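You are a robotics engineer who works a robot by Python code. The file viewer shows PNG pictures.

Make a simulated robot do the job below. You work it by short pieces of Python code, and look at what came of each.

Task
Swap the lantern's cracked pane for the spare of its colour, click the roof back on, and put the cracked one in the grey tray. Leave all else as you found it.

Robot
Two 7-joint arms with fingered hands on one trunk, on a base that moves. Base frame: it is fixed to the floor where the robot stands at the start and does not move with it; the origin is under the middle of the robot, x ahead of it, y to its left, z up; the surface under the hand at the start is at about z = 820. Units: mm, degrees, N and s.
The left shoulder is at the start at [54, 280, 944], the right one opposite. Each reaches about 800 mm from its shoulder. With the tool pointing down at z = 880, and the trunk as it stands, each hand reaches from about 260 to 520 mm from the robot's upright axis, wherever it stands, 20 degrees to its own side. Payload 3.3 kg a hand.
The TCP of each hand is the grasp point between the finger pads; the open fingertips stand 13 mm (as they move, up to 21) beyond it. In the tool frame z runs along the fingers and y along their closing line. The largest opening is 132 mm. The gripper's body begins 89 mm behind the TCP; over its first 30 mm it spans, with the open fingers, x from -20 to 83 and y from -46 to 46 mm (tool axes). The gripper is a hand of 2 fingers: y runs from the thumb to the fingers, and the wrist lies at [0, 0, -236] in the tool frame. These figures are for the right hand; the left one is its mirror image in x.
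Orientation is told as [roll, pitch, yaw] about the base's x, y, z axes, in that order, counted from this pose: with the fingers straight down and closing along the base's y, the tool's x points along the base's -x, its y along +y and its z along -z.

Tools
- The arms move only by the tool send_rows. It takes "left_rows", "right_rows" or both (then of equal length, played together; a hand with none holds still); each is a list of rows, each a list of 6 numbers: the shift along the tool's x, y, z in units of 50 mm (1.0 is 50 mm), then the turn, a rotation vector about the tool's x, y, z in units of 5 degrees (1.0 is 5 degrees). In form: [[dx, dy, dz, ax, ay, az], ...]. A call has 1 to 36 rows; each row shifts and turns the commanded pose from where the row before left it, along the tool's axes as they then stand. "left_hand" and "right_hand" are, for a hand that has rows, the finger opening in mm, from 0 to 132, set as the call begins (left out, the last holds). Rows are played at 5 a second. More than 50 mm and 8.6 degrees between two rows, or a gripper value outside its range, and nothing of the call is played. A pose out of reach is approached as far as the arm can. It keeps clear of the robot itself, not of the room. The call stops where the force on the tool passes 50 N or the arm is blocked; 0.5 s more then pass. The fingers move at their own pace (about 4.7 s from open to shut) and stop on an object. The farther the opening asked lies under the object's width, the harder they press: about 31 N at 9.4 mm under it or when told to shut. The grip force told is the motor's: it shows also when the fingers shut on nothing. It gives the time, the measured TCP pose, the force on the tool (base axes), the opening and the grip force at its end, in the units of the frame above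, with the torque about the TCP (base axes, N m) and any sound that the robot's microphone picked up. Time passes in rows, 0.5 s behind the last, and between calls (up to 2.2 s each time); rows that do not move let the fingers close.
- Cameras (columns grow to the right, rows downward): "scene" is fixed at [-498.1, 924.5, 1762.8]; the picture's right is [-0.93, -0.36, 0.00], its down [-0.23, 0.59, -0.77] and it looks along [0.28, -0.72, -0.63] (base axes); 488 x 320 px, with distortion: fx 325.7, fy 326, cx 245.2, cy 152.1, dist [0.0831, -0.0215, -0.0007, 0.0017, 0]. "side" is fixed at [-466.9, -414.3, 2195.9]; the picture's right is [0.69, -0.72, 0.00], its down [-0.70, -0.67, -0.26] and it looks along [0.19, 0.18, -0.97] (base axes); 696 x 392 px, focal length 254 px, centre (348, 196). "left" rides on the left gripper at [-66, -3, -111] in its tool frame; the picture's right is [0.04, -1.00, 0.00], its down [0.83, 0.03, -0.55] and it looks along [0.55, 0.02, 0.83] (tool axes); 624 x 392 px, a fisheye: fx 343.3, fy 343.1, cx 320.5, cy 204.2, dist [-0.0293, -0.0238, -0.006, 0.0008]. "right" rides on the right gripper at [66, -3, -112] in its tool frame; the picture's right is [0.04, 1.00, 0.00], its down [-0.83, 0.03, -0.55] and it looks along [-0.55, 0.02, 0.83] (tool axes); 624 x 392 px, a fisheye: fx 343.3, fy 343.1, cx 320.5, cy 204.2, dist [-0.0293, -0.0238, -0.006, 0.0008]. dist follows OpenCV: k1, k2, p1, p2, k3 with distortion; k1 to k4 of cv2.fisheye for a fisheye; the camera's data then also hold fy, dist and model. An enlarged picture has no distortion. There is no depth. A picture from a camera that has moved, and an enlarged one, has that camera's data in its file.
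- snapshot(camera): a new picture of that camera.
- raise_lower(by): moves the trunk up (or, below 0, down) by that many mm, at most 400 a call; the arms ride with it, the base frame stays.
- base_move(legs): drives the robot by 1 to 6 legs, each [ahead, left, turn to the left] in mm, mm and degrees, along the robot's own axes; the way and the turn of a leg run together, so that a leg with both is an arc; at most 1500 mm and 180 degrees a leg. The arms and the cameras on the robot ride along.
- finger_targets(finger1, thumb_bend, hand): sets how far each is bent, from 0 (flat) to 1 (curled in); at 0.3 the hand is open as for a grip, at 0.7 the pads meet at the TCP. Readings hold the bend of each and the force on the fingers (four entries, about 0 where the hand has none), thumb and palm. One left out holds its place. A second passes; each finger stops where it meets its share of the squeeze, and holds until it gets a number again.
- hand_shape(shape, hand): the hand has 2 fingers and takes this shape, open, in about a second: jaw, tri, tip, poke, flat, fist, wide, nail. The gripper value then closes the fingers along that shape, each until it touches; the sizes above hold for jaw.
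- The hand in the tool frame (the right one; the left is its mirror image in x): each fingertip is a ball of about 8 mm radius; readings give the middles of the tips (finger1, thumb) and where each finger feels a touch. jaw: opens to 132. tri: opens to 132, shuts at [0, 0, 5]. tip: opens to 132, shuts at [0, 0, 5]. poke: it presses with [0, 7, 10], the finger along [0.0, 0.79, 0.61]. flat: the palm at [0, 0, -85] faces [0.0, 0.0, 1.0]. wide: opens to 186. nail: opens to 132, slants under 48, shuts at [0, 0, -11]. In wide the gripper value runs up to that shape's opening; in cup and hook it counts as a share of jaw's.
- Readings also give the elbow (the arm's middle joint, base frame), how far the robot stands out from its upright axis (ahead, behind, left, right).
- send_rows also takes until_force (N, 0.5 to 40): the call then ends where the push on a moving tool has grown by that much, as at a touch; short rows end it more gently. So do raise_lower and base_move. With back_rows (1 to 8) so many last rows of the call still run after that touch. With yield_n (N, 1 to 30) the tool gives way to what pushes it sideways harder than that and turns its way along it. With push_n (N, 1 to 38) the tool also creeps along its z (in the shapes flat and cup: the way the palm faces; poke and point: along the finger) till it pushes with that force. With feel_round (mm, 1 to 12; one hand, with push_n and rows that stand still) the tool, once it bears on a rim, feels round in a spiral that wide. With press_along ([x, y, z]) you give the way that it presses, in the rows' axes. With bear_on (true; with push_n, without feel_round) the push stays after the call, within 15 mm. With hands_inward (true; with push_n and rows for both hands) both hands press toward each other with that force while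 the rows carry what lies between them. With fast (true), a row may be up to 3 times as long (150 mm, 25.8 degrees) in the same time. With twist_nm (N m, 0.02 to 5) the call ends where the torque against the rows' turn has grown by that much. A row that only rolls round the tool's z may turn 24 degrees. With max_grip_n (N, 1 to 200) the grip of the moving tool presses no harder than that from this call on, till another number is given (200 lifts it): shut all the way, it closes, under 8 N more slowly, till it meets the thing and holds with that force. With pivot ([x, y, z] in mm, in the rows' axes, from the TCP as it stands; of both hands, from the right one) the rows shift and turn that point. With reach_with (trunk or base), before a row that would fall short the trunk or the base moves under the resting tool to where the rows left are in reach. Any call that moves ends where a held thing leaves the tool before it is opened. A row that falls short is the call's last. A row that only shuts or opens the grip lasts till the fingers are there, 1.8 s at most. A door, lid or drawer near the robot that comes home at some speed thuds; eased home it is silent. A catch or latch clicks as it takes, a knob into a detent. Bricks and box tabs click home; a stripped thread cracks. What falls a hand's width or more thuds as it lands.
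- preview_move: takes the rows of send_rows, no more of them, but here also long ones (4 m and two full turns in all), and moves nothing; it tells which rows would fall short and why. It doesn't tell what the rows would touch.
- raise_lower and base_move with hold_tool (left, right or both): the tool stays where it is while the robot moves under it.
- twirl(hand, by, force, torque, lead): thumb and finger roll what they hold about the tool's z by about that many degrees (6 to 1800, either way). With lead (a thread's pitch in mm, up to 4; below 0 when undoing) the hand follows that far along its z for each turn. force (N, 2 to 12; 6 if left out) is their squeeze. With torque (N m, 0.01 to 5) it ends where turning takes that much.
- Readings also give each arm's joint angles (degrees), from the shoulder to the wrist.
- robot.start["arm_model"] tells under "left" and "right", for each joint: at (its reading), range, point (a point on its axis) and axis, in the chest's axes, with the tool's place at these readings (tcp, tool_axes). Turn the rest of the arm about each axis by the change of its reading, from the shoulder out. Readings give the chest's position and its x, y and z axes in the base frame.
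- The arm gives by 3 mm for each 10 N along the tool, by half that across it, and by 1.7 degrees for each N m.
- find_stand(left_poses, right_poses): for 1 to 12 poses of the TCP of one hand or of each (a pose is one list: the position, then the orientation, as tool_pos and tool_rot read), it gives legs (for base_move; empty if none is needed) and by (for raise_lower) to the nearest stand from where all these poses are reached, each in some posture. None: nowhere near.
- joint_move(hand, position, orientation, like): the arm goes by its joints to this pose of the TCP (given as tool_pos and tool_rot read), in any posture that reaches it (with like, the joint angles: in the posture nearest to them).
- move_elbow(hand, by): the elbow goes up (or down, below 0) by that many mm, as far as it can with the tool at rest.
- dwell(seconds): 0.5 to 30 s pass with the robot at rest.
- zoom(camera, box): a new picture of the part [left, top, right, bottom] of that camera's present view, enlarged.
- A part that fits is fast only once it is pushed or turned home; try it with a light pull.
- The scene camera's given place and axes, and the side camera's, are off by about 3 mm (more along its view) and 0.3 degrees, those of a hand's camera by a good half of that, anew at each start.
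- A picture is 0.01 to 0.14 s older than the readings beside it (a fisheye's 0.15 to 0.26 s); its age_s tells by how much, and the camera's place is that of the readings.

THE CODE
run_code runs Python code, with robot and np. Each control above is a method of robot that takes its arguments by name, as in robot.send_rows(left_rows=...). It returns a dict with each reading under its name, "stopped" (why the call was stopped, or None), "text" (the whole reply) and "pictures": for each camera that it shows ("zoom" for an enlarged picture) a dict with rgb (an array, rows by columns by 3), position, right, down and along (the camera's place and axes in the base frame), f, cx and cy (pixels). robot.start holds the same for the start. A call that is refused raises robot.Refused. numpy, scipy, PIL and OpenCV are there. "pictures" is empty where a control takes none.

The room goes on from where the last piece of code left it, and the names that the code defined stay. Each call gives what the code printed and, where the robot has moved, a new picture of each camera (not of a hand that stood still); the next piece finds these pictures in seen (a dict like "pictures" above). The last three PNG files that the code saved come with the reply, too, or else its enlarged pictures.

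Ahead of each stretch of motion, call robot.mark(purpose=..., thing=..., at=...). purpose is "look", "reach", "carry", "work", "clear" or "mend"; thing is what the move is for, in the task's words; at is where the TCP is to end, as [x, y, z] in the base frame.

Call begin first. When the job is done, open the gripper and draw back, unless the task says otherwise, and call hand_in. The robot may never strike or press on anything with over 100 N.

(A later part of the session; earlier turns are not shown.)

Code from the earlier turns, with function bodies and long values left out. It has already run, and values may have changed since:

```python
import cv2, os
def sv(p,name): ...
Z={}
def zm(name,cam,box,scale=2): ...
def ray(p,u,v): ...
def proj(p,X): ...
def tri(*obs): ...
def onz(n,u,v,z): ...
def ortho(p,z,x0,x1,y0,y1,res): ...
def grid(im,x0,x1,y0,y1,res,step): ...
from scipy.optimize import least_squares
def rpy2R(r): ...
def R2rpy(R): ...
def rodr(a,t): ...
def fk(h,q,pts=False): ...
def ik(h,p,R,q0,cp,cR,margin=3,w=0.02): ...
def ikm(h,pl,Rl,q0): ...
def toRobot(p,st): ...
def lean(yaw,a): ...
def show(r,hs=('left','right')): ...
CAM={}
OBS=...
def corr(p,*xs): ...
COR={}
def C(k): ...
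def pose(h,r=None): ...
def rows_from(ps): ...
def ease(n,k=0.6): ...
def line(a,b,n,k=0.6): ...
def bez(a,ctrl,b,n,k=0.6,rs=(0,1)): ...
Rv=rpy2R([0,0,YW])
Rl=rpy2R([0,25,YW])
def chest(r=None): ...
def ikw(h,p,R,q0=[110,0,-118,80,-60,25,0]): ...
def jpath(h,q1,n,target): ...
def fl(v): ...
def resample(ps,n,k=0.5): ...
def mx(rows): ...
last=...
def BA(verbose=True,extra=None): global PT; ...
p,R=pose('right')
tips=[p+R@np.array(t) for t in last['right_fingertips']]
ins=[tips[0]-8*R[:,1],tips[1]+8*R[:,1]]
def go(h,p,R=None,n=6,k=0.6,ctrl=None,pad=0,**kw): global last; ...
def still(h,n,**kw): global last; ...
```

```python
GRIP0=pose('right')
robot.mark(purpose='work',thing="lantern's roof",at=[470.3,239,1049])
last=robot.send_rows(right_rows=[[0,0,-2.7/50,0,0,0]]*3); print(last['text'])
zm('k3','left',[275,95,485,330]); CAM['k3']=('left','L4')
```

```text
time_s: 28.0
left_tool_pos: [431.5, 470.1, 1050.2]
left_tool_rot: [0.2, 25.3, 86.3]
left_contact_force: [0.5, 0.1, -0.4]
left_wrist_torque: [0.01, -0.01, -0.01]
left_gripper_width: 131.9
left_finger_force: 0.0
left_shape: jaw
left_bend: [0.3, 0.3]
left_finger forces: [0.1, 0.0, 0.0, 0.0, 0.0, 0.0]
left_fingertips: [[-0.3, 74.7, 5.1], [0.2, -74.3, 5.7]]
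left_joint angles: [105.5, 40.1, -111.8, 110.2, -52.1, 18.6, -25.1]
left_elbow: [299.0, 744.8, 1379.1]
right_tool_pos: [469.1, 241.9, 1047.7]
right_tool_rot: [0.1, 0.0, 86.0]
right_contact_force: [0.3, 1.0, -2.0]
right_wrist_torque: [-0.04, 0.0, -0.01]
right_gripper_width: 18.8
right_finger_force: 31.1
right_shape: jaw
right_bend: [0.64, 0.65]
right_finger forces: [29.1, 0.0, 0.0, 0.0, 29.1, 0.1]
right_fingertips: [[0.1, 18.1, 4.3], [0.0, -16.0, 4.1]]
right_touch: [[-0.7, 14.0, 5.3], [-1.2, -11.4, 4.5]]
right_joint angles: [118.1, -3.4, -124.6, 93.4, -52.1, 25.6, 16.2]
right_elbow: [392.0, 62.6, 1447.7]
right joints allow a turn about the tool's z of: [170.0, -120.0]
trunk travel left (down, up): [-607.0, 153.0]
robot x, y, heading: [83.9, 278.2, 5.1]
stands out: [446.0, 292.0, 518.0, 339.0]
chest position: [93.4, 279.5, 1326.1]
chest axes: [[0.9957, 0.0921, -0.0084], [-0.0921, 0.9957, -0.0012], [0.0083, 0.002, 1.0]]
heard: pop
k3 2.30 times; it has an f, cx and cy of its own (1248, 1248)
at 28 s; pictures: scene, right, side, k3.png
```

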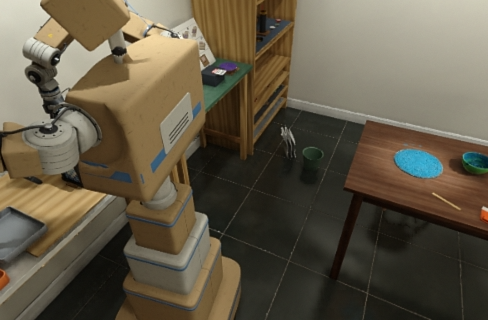

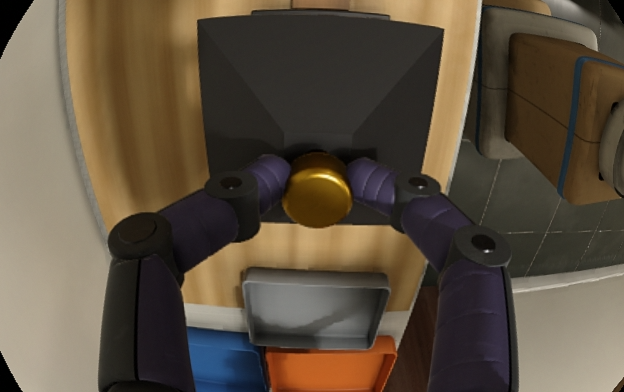

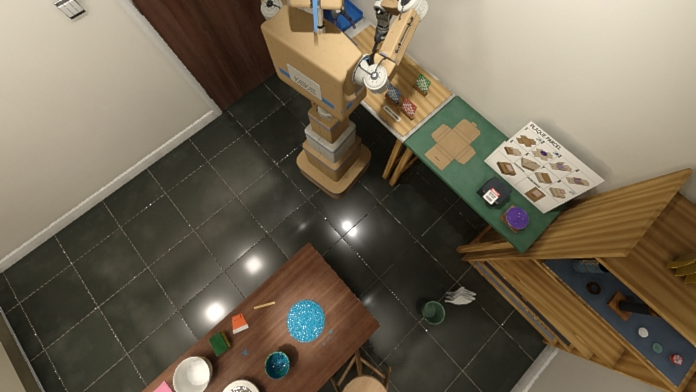

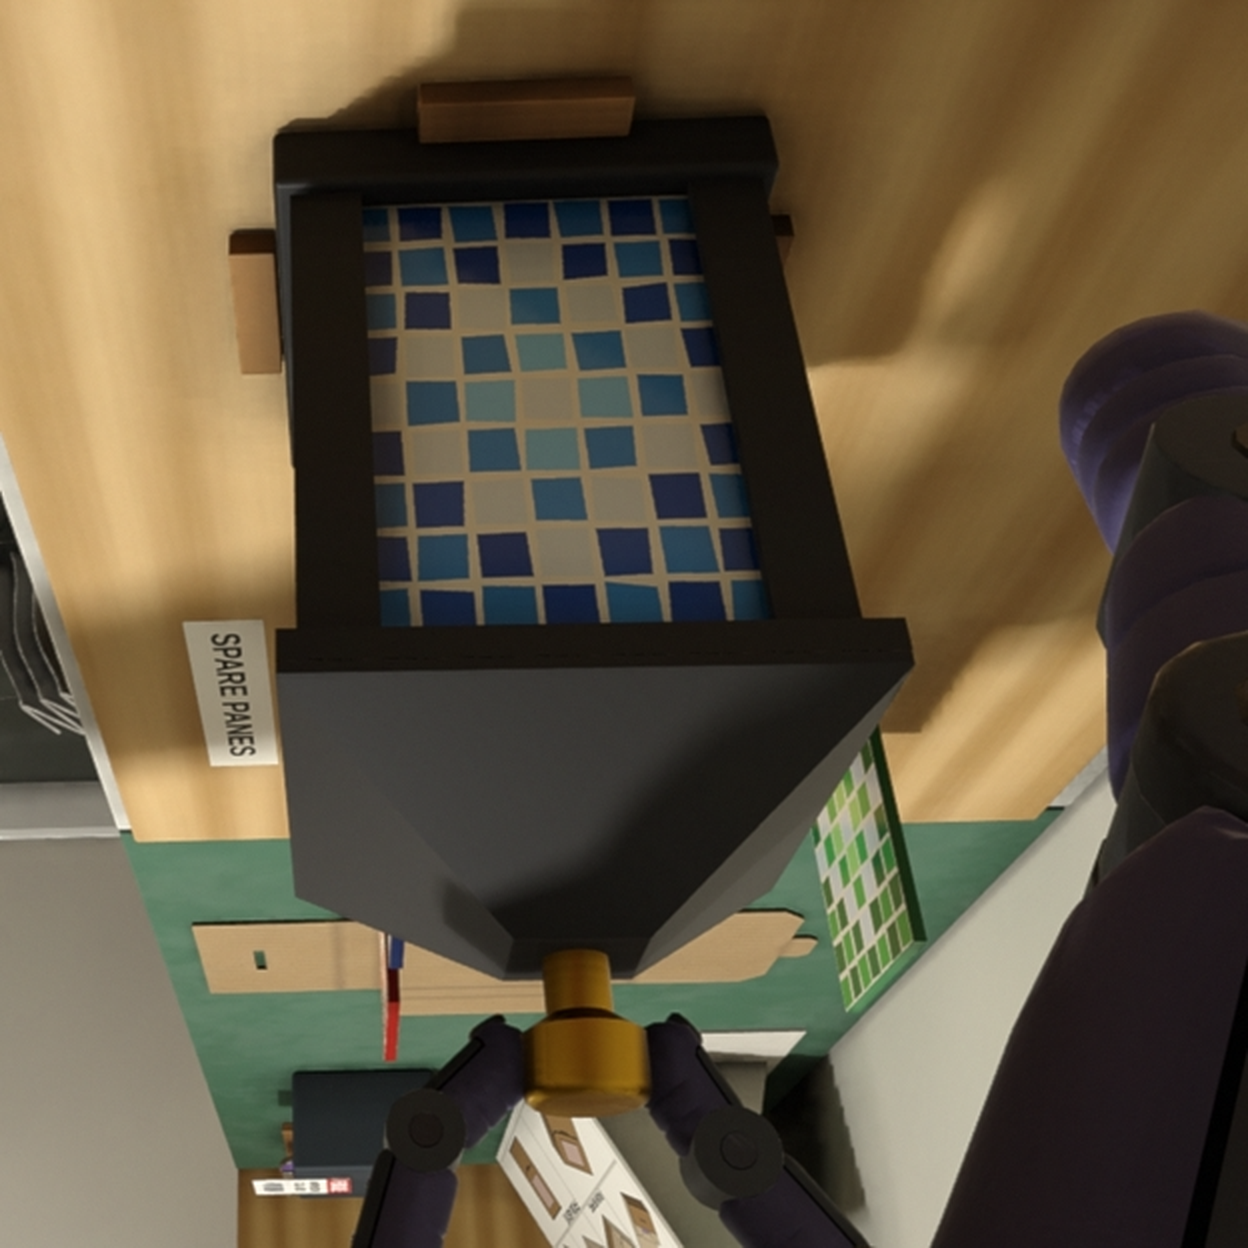

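```python
robot.mark(purpose='carry',thing="lantern's roof",at=[520,97,915])
last=robot.send_rows(right_rows=[[0,0,-d/50,0,0,0] for d in (6,10,12,12,8)]); show(last)
zm('k4','left',[295,170,465,350]); CAM['k4']=('left','L4')
```

```text
stopped None t 29.3
left [431.4, 470.3, 1050.2] [0.2, 25.3, 86.3] F [0.2, -0.5, 0.1] T [0.0, -0.01, 0.0] w 131.9 gf 0.1 q [105.4, 40.1, -111.8, 110.2, -52.0, 18.6, -25.2]
right [469.6, 242.0, 1095.6] [0.0, 0.0, 86.0] F [0.4, 0.0, -1.1] T [-0.01, 0.03, 0.0] w 19.2 gf 30.5 q [124.8, -2.4, -122.9, 93.8, -53.3, 32.1, 16.0]
k4 3.03 times; it has an f, cx and cy of its own (1248, 1248)
at 29 s; pictures: scene, right, side, k4.png
```

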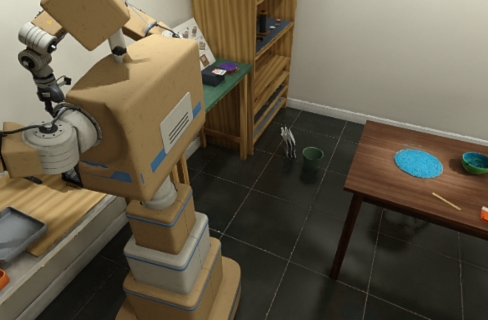

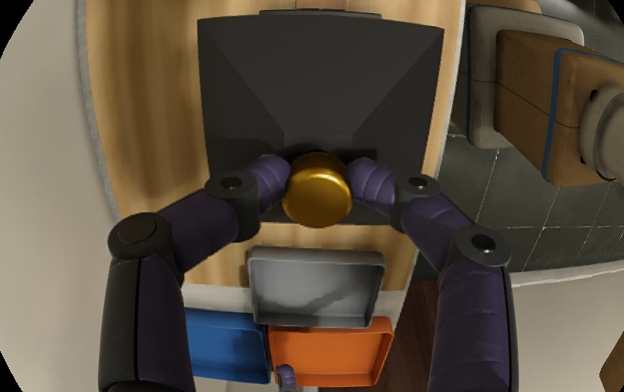

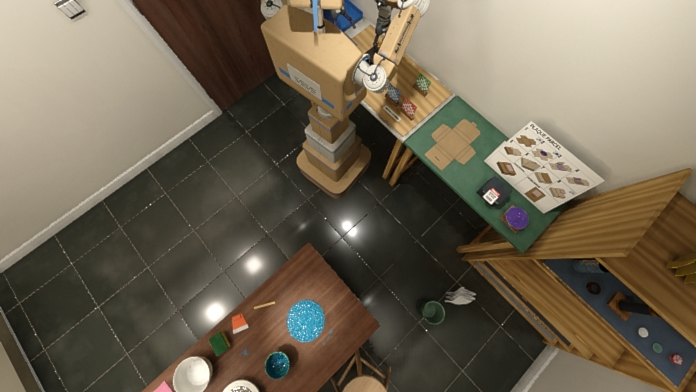

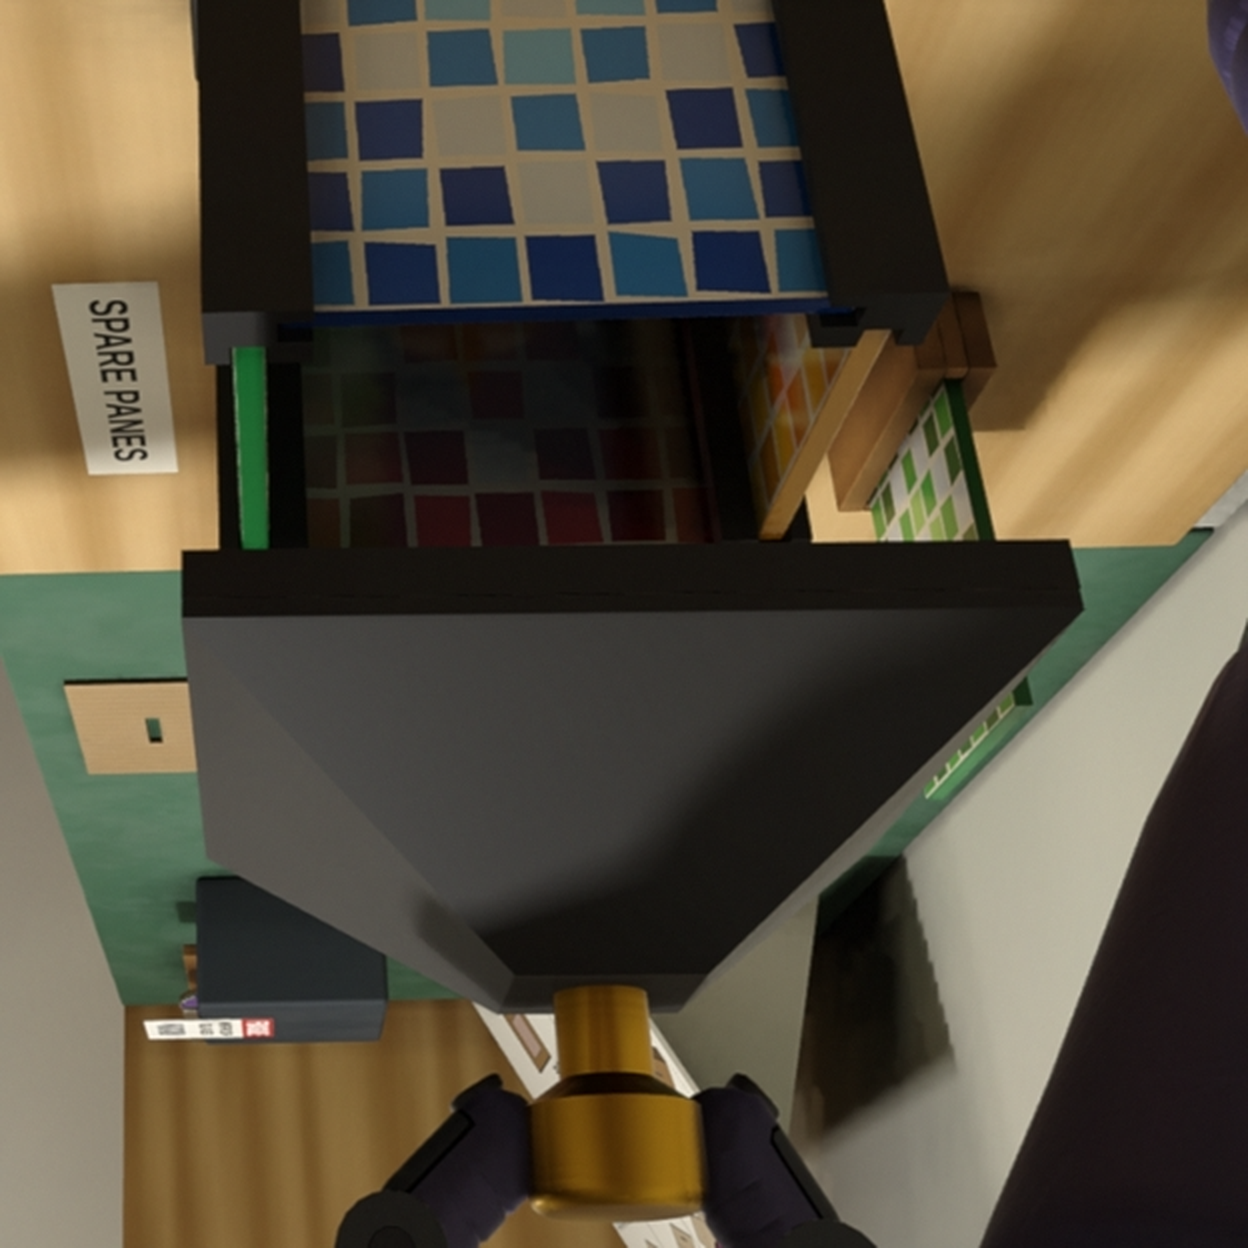

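```python
LC=np.array([469.9,242.1,0]); th=np.radians(-3.85); U=np.array([np.cos(th),np.sin(th),0]); V=np.array([-np.sin(th),np.cos(th),0]); W=np.array([0,0,1.])
def L2B(u,v,z): return LC+u*U+v*V+z*W
def B2L(p): d=np.array(p)-LC; return np.array([d@U,d@V,d[2]])
def onpl(k,u,v,n,c):
    o,d=ray(C(k) if isinstance(k,str) else k,u,v); t=(c-(o-LC)@n)/(d@n); return B2L(o+d*t)
print('post outer corners at base',onpl('k3',292,197,W,848),onpl('k3',762,181,W,848),onpl('k3',360,195,W,848),onpl('k3',689,183,W,848))
for vv in (55,56,57): print('post tops',onpl('k4',203,313,V,vv),onpl('k4',949,292,V,vv))
print('green top',onpl('k4',233,347,V,40),onpl('k4',266,347,V,40))
print('blue top',onpl('k4',315,313,V,53),onpl('k4',828,299,V,53))
RS=L2B(60,-156,0)
a=pose('right')
pr=bez(a,[L2B(20,-70,1105),L2B(60,-156,1115),L2B(60,-156,1075),L2B(60,-156,1020)],(L2B(60,-156,925),Rv),16)
for p in pr: print(B2L(p[0])-[0,0,73])
TL=(L2B(-50.5,0,955)-50*Rl[:,2],Rl)
pl=bez(pose('left'),[L2B(-50.5,60,1065)],TL,16,k=1.0)
pv=robot.preview_move(right_rows=rows_from(pr),left_rows=rows_from(pl)); print(pv['text'],mx(rows_from(pr)),mx(rows_from(pl)))
```

```text
post outer corners at base [-56.59  53.46 848.  ] [ 56.72  53.28 848.  ] [-40.11  53.33 848.  ] [ 39.18  53.47 848.  ]
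post tops [-57.15  55.   972.21] [ 55.74  55.   972.31]
post tops [-57.13  56.   972.76] [ 55.36  56.   972.86]
post tops [-57.1   57.   973.31] [ 54.98  57.   973.41]
green top [-52.85  40.   970.3 ] [-47.61  40.   970.47]
blue top [-40.04  53.   971.68] [ 38.08  53.   971.82]
[  -0.29   -0.12 1022.6 ]
[   2.45   -9.23 1023.81]
[   6.44  -21.62 1025.36]
[  11.75  -37.08 1027.02]
[  18.38  -55.29 1028.4 ]
[  26.23  -75.79 1028.77]
[  35.1   -97.94 1026.84]
[  44.44 -120.4  1020.04]
[  52.56 -139.29 1004.48]
[  57.19 -149.77  981.3 ]
[  59.06 -153.94  956.41]
[  59.73 -155.4   932.51]
[  59.93 -155.86  910.56]
[  59.99 -155.97  891.14]
[  60.  -156.   874.7]
[  60.   -156.    861.59]
[  60. -156.  852.]
every row is in reach
left fingertips at the last pose, as now bent (base frame): [[347.0, 269.0, 994.0], [495.0, 259.0, 995.0]]
right fingertips at the last pose, as now bent (base frame): [[502.0, 83.0, 921.0], [536.0, 80.0, 922.0]] (np.float64(25.9), np.float64(0.0)) (np.float64(21.5), np.float64(0.0))
at 29 s; pictures: scene, side
```

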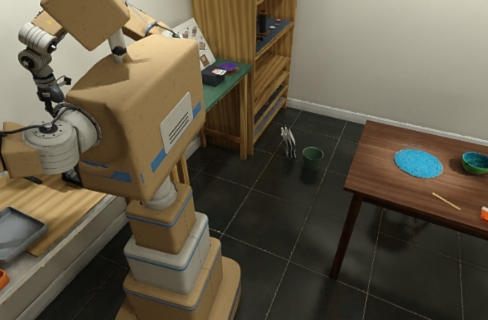

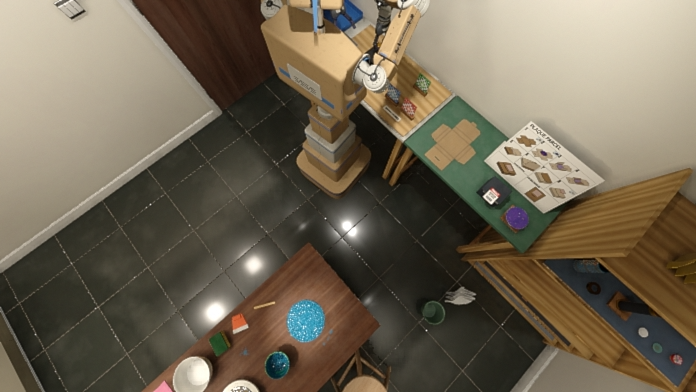

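```python
TL=(L2B(-50.5,0,957)-58*Rl[:,2],Rl)
pl=bez(pose('left'),[L2B(-50.5,60,1075)],TL,16,k=1.0)
robot.mark(purpose='carry',thing="lantern's roof",at=fl(L2B(60,-156,907)))
last=robot.send_rows(right_rows=rows_from(pr),left_rows=rows_from(pl),left_hand=30); show(last)
print(B2L(pose('right')[0]),B2L(pose('left')[0]))
zm('m1','left',[200,10,560,330]); CAM['m1']=('left','L5')
zm('m2','side',[375,65,440,125]); CAM['m2']=('side',None)
```

```text
stopped None t 33.7
left [421.9, 271.2, 1007.8] [-0.2, 24.8, 86.2] F [0.5, -0.5, -0.5] T [-0.03, -0.01, 0.03] w 29.7 gf 0.1 q [95.6, 5.6, -107.5, 97.3, -47.7, 5.8, -5.8]
right [519.4, 82.3, 925.9] [0.1, 0.2, 86.0] F [0.6, 0.2, -2.6] T [-0.02, 0.0, 0.0] w 19.2 gf 30.8 q [96.4, 21.3, -126.3, 88.6, -56.2, 6.3, -13.3]
[  60.12 -156.12  925.9 ] [ -49.85   25.81 1007.8 ]
m1 1.21 times; it has an f, cx and cy of its own (1248, 1248)
m2 6.53 times; it has an f, cx and cy of its own (1392, 784)
at 34 s; pictures: scene, right, left, side, m1.png, m2.png
```

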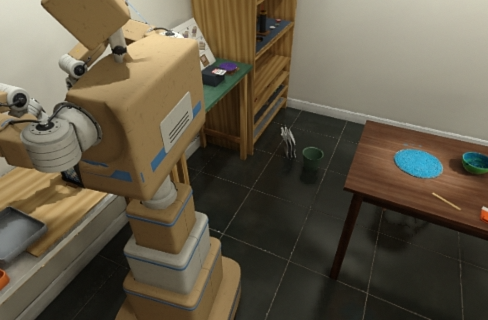

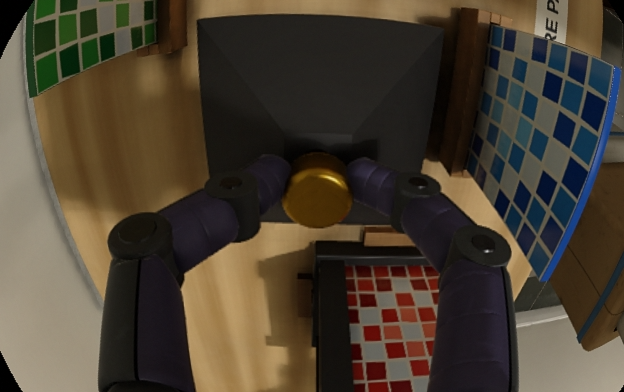

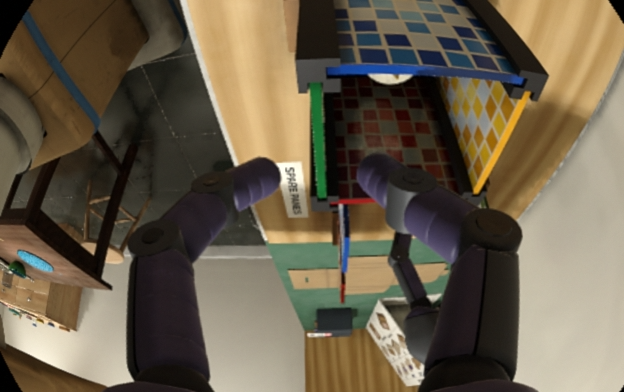

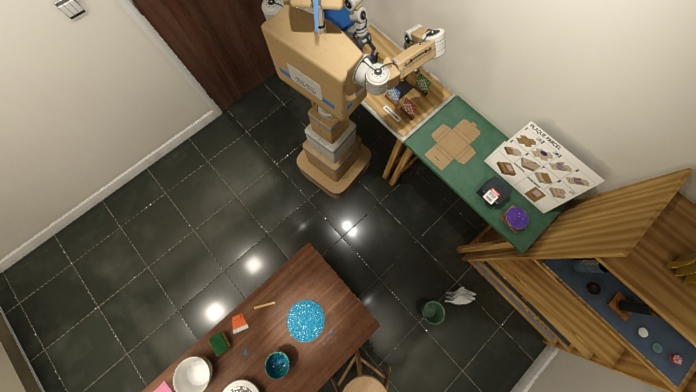

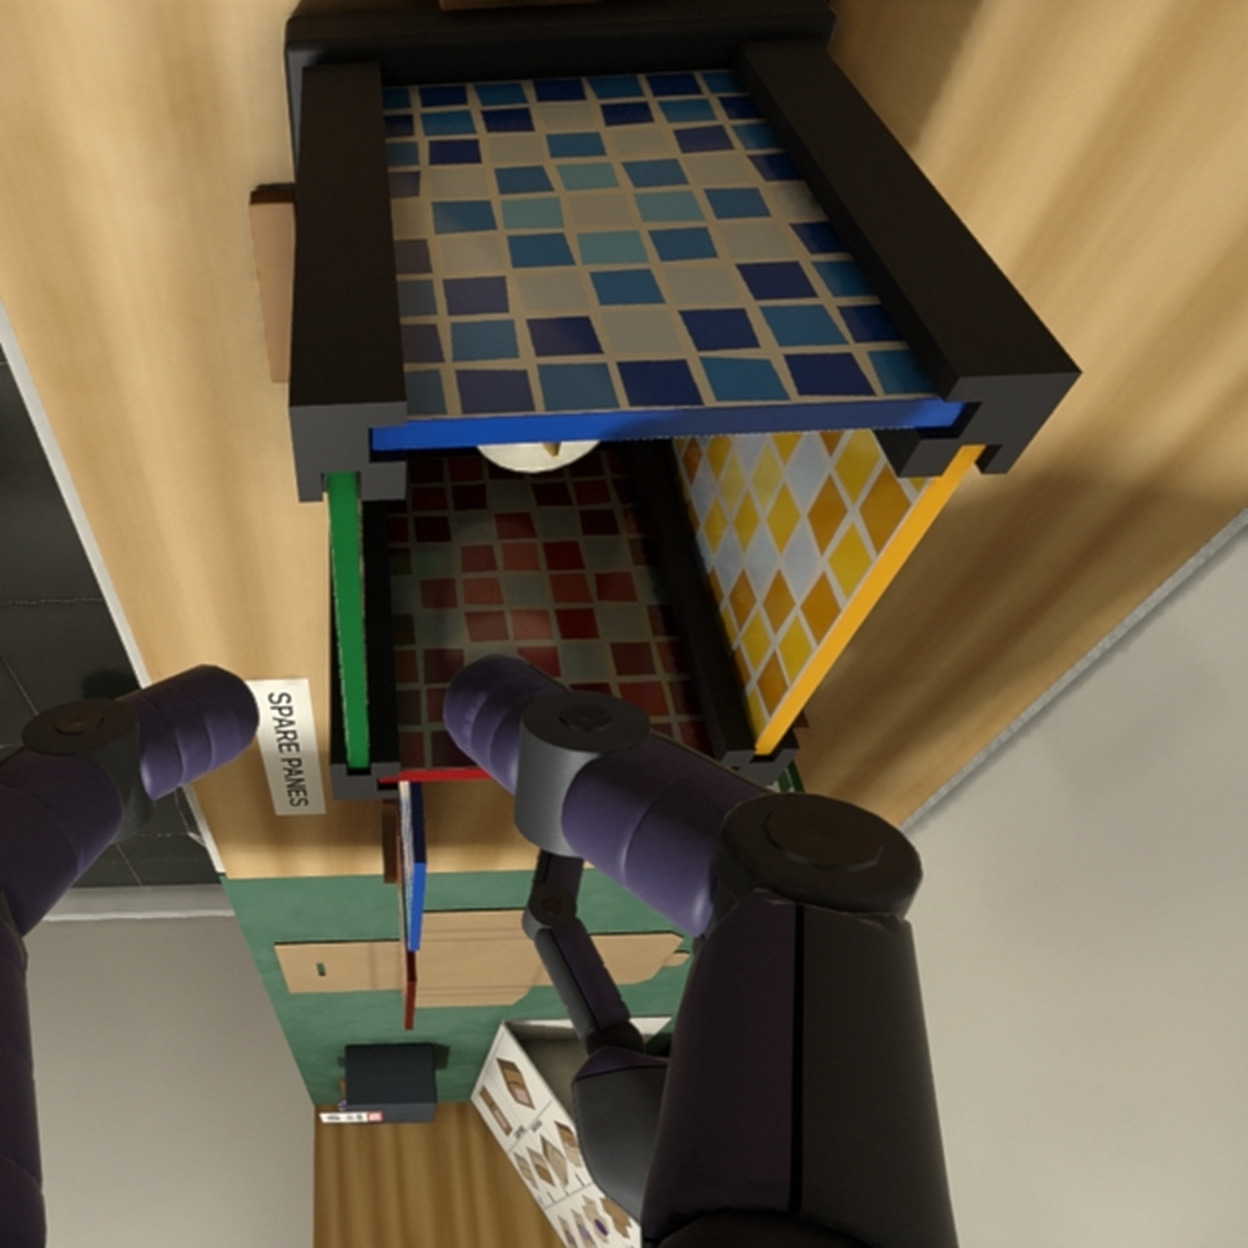

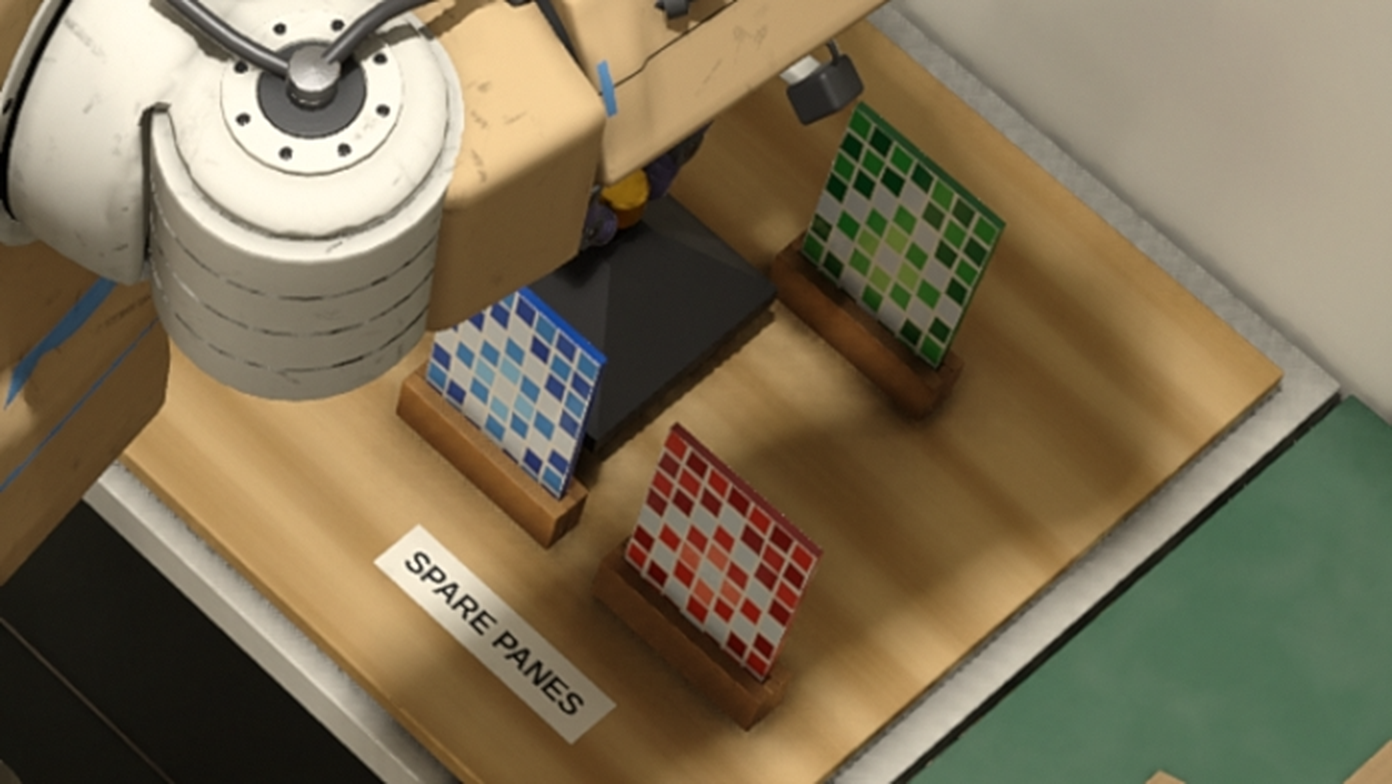

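```python
last=robot.send_rows(right_rows=[[0,0,d/50,0,0,0] for d in (5,5,4,3,2,1.5,1.5,1.5)],until_force=3); show(last); print([l for l in last['text'].split('\n') if 'heard' in l or 'touch' in l])
zm('m3','left',[290,50,360,110]); CAM['m3']=('left','L5')
zm('m4','left',[300,175,350,225]); CAM['m4']=('left','L5')
```

```text
stopped stopped in row 8 (right hand): the force on the tool changed by as much as was asked; the commanded pose now lies on the row's line, as far along as the tool got t 35.7
left [421.9, 271.0, 1008.1] [-0.2, 24.8, 86.2] F [0.2, 0.1, 0.4] T [-0.01, -0.02, -0.02] w 29.7 gf 0.1 q [95.7, 5.6, -107.5, 97.3, -47.8, 5.9, -5.8]
right [520.6, 82.2, 906.8] [0.2, 0.2, 86.0] F [-0.4, 0.6, -1.4] T [-0.02, 0.04, 0.02] w 19.3 gf 31.1 q [93.7, 20.3, -126.9, 85.6, -54.7, 5.7, -14.7]
['right_touch: [[-1.1, 14.5, 4.6], [-0.6, -11.0, 3.8]]']
m3 6.78 times; it has an f, cx and cy of its own (1248, 1248)
m4 6.78 times; it has an f, cx and cy of its own (1248, 1248)
at 36 s; pictures: scene, right, side, m3.png, m4.png
```

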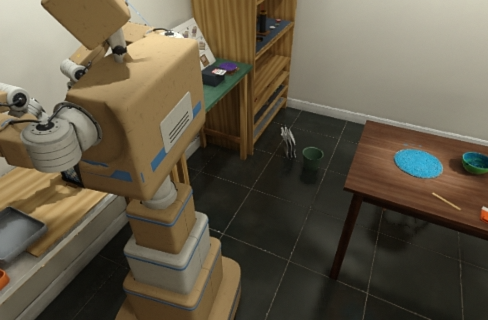

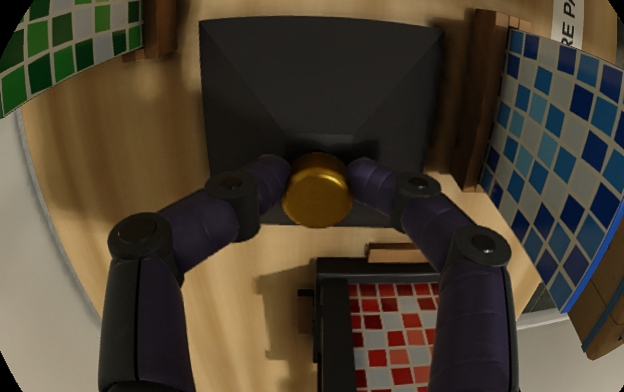

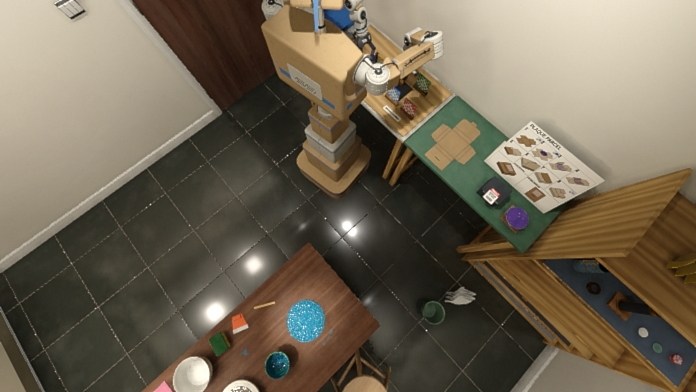

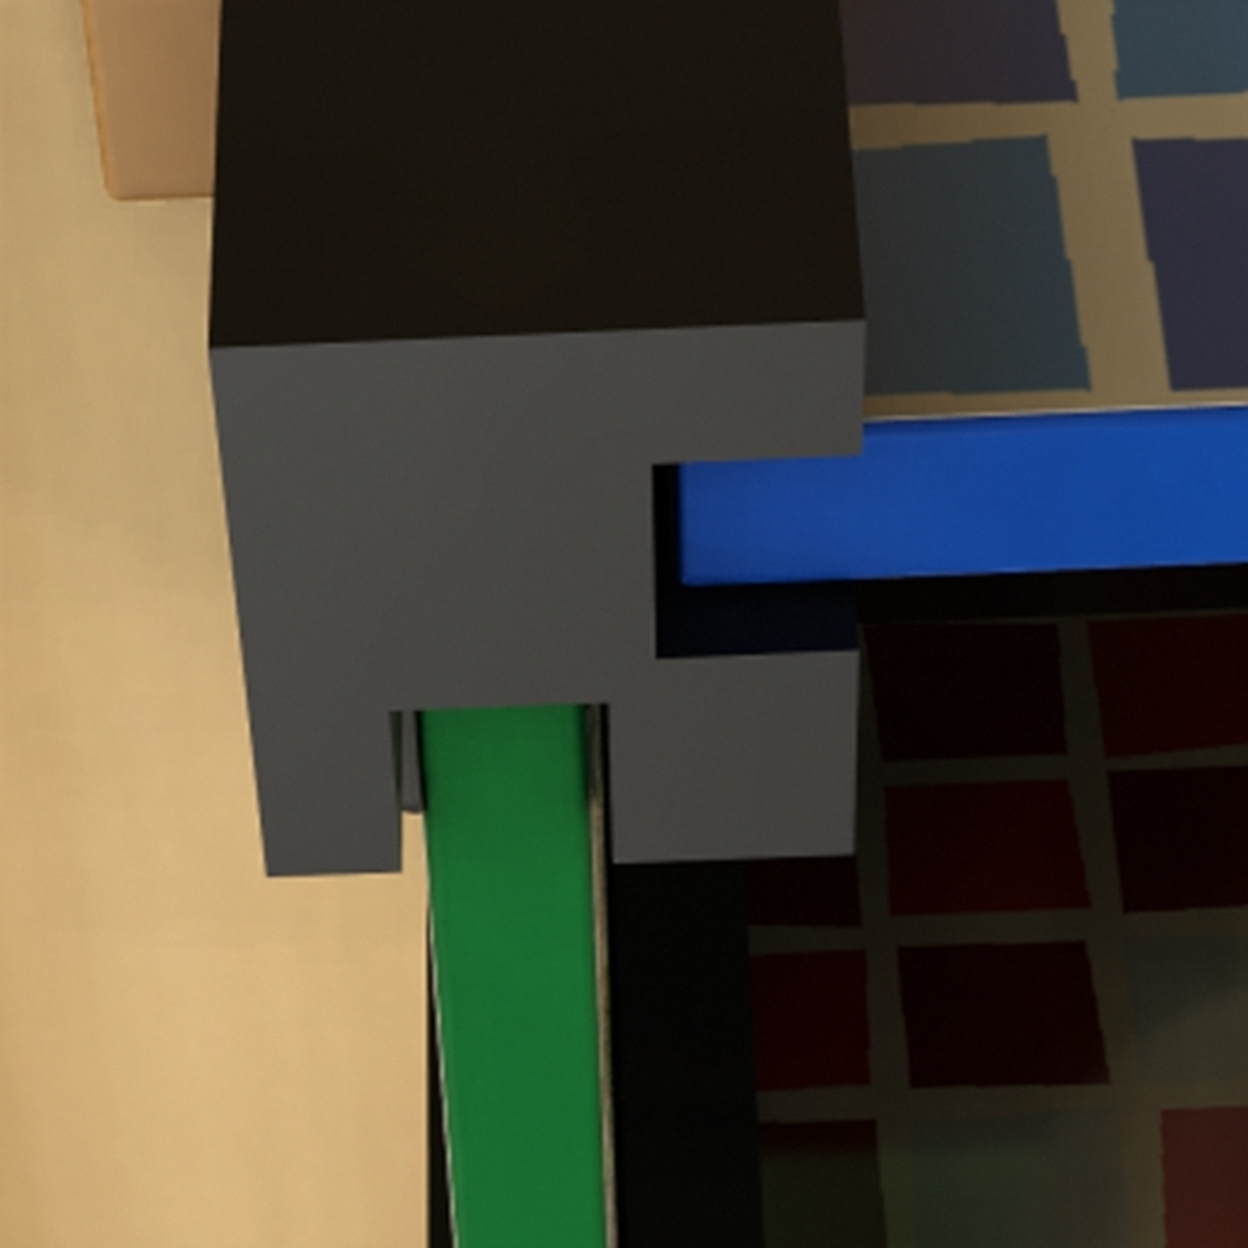

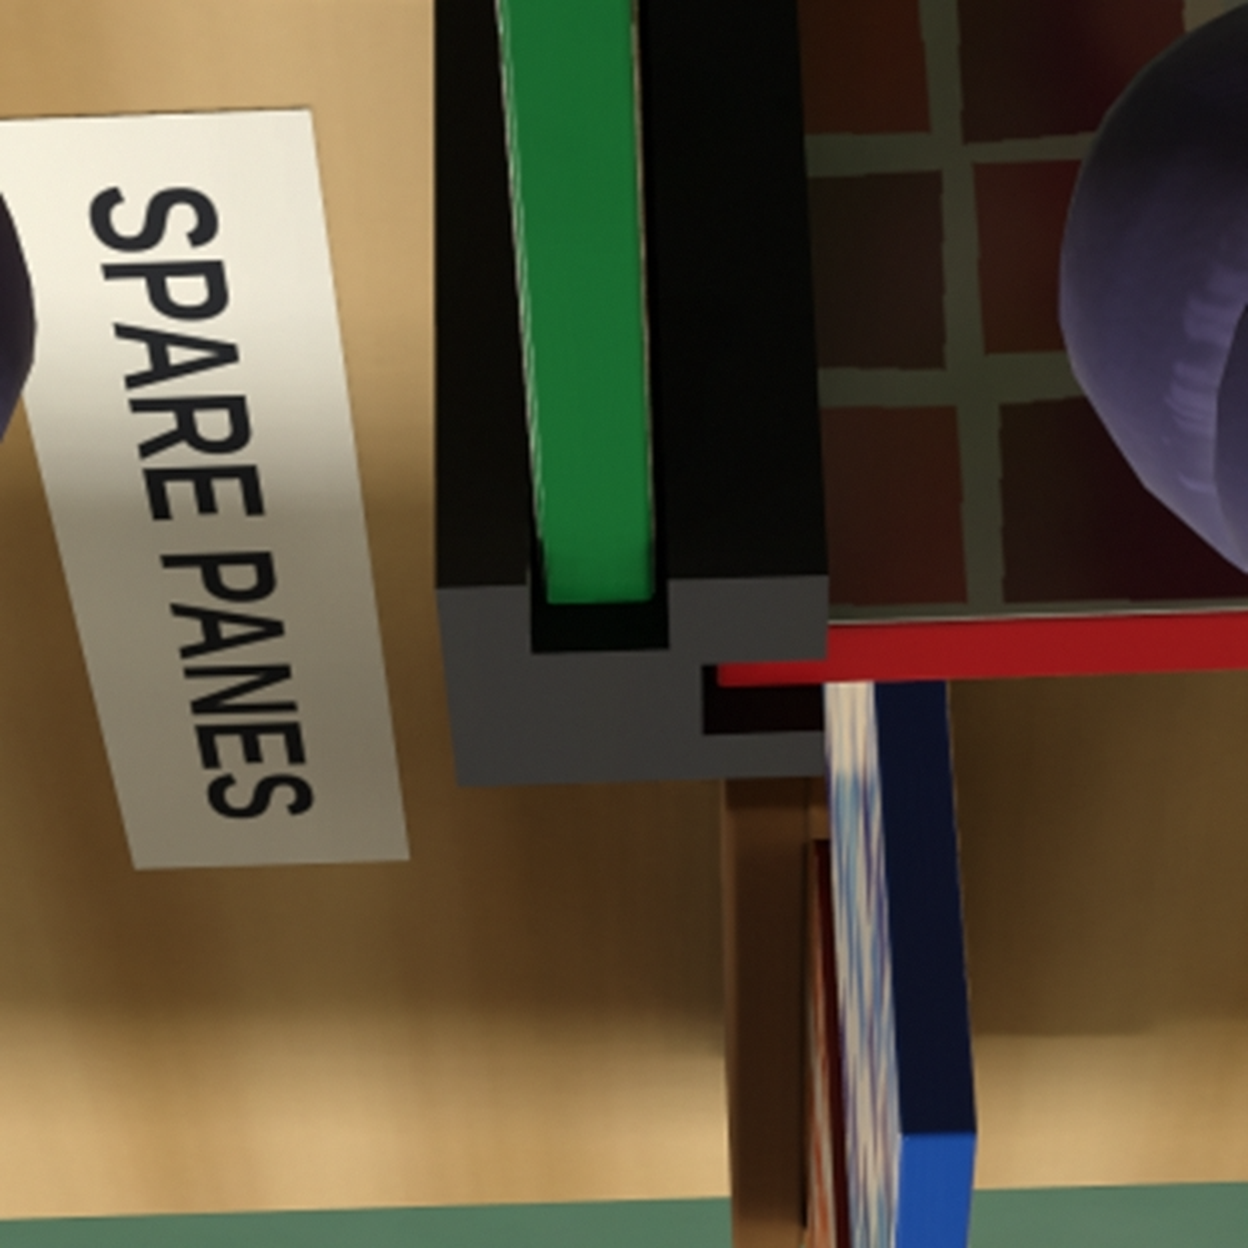

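```python
ROOFSET=pose('right')
obs=[('m3',209,348,lambda a,b,c,d,e:(-a,a)),('m3',865,318,lambda a,b,c,d,e:(-b,a)),('m3',652,464,lambda a,b,c,d,e:(-c,d)),('m3',657,659,lambda a,b,c,d,e:(-c,e)),
('m3',859,650,lambda a,b,c,d,e:(-b,e)),('m3',854,854,lambda a,b,c,d,e:(-b,b)),('m3',613,863,lambda a,b,c,d,e:(-e,b)),('m3',607,703,lambda a,b,c,d,e:(-e,c)),('m3',389,711,lambda a,b,c,d,e:(-d,c)),('m3',402,872,lambda a,b,c,d,e:(-d,b)),('m3',266,877,lambda a,b,c,d,e:(-a,b)),
('m4',437,588,lambda a,b,c,d,e:(-a,-b)),('m4',527,584,lambda a,b,c,d,e:(-d,-b)),('m4',532,653,lambda a,b,c,d,e:(-d,-c)),('m4',669,648,lambda a,b,c,d,e:(-e,-c)),('m4',667,579,lambda a,b,c,d,e:(-e,-b)),('m4',828,574,lambda a,b,c,d,e:(-b,-b)),('m4',458,787,lambda a,b,c,d,e:(-a,-a)),
('m1',1082,371,lambda a,b,c,d,e:(a,a)),('m1',959,377,lambda a,b,c,d,e:(b,a)),('m1',1007,474,lambda a,b,c,d,e:(a,b)),('m1',289,406,lambda a,b,c,d,e:(-a,a)),('m1',795,749,lambda a,b,c,d,e:(a,-b))]
def f(x):
    a=56.6; b,c,d,e=x[:4]; Rr=cv2.Rodrigues(np.radians(x[7:10]))[0]
    out=[]
    for k,u,v,g in obs:
        uu,vv=g(a,b,c,d,e); P=Rr@np.array([uu,vv,0])+x[4:7]
        out.append((proj(C(k),L2B(*P))[0]-[u,v])/(1 if k=='m1' else 3))
    return np.concatenate(out)
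s=least_squares(f,[39.5,45,53,47,0,0,973,0,0,0]); print(s.x,np.abs(s.fun).max())
print(onpl('m3',440,1000,W,s.x[6]-2),onpl('m3',597,1000,W,s.x[6]-2),onpl('m4',547,603,W,s.x[6]-2),onpl('m4',651,599,W,s.x[6]-2))
print(last['left_fingertips'])
p,R=pose('left'); tips=[p+R@np.array(t) for t in last['left_fingertips']]
ins=[tips[0]-8*R[:,1],tips[1]+8*R[:,1]]; print(proj(C('m1'),tips),proj(C('m1'),ins),proj(C('m4'),ins))
print(B2L(PT['gTL']),B2L(PT['gTR']))
```

```text
[ 39.39  44.99  52.52  46.37  -1.4    0.7  972.1    0.33   0.59  -0.  ] 7.254066567756183
[-53.26  32.83 970.1 ] [-48.44  32.58 970.1 ] [-53.21 -43.75 970.1 ] [-48.56 -43.72 970.1 ]
[[0.0, 23.9, 5.4], [-0.1, -23.8, 5.3]]
[[210.91 722.95]
 [507.88 712.3 ]] [[260.31 721.22]
 [457.66 714.06]] [[  37.57  331.66]
 [1140.62  291.76]]
[ 148.63 -206.81  954.71] [ 148.41 -294.53  954.81]
at 36 s; pictures: none, as the robot has not moved
```

```python
robot.mark(purpose='clear',thing="lantern's roof",at=fl(pose('right')[0]))
still('right',1,hand=36)
a=pose('right')
pr=bez(a,[a[0]+[0,0,70],a[0]+[0,0,120],L2B(140,-240,1015)],(L2B(151,-250.7,992),Rv),11)
for p in pr: print(B2L(p[0]))
ul=B2L(pose('left')[0]); print(ul)
pl=line(pose('left'),(L2B(ul[0]+0.1,2.8,960),pose('left')[1]),11)
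pv=robot.preview_move(right_rows=rows_from(pr),left_rows=rows_from(pl)); print(pv['text'],mx(rows_from(pr)))
if pv['text'].startswith('every'):
    robot.mark(purpose='reach',thing="cracked pane and green spare pane",at=fl(L2B(151,-250.7,992)))
    last=robot.send_rows(right_rows=rows_from(pr),left_rows=rows_from(pl),left_hand=20); show(last)
    print(B2L(pose('right')[0]),B2L(pose('left')[0]))
    zm('n1','left',[250,60,400,290]); CAM['n1']=('left','L6')
    zm('n2','right',[220,0,420,220]); CAM['n2']=('right','R6')
```

```text
stopped None t 36.9
right [520.4, 82.5, 906.7] [0.1, 0.2, 86.0] F [0.5, -0.5, 0.0] T [0.03, 0.0, 0.01] w 36.5 gf 0.0 q [93.7, 20.3, -126.9, 85.7, -54.7, 5.5, -14.6]
  >> ["right joints allow a turn about the tool's z of: [200.0, -160.0]"]
[  61.1  -155.85  906.7 ]
[  61.12 -155.87  916.77]
[  61.34 -156.1   931.67]
[  62.53 -157.37  950.73]
[  66.56 -161.67  972.33]
[  76.25 -171.97  992.14]
[  91.28 -187.95 1004.32]
[ 107.81 -205.48 1008.66]
[ 123.2  -221.76 1007.91]
[ 136.12 -235.34 1004.08]
[ 145.65 -245.27  998.44]
[ 151.  -250.7  992. ]
[ -49.94   25.7  1008.2 ]
every row is in reach
left fingertips at the last pose, as now bent (base frame): [[397.0, 246.0, 956.0], [442.0, 243.0, 956.0]]
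right fingertips at the last pose, as now bent (base frame): [[578.0, -17.0, 987.0], [630.0, -21.0, 988.0]] (np.float64(25.1), np.float64(0.0))
stopped None t 40.3
left [419.0, 246.8, 959.8] [-0.2, 24.8, 86.2] F [0.1, 0.5, 0.2] T [0.03, -0.01, -0.03] w 20.2 gf 0.0 q [89.0, 0.1, -110.8, 89.6, -44.6, 2.7, -9.3]
right [603.5, -19.1, 992.5] [0.0, 0.0, 86.1] F [-0.5, 0.3, 0.6] T [0.03, 0.0, 0.0] w 36.2 gf 0.0 q [101.2, 26.5, -126.4, 64.3, -65.0, 21.8, -41.1]
[ 150.84 -251.64  992.5 ] [-51.1    1.27 959.8 ]
n1 2.52 times; it has an f, cx and cy of its own (1248, 1248)
n2 2.37 times; it has an f, cx and cy of its own (1248, 1248)
at 40 s; pictures: scene, right, left, side, n1.png, n2.png
```

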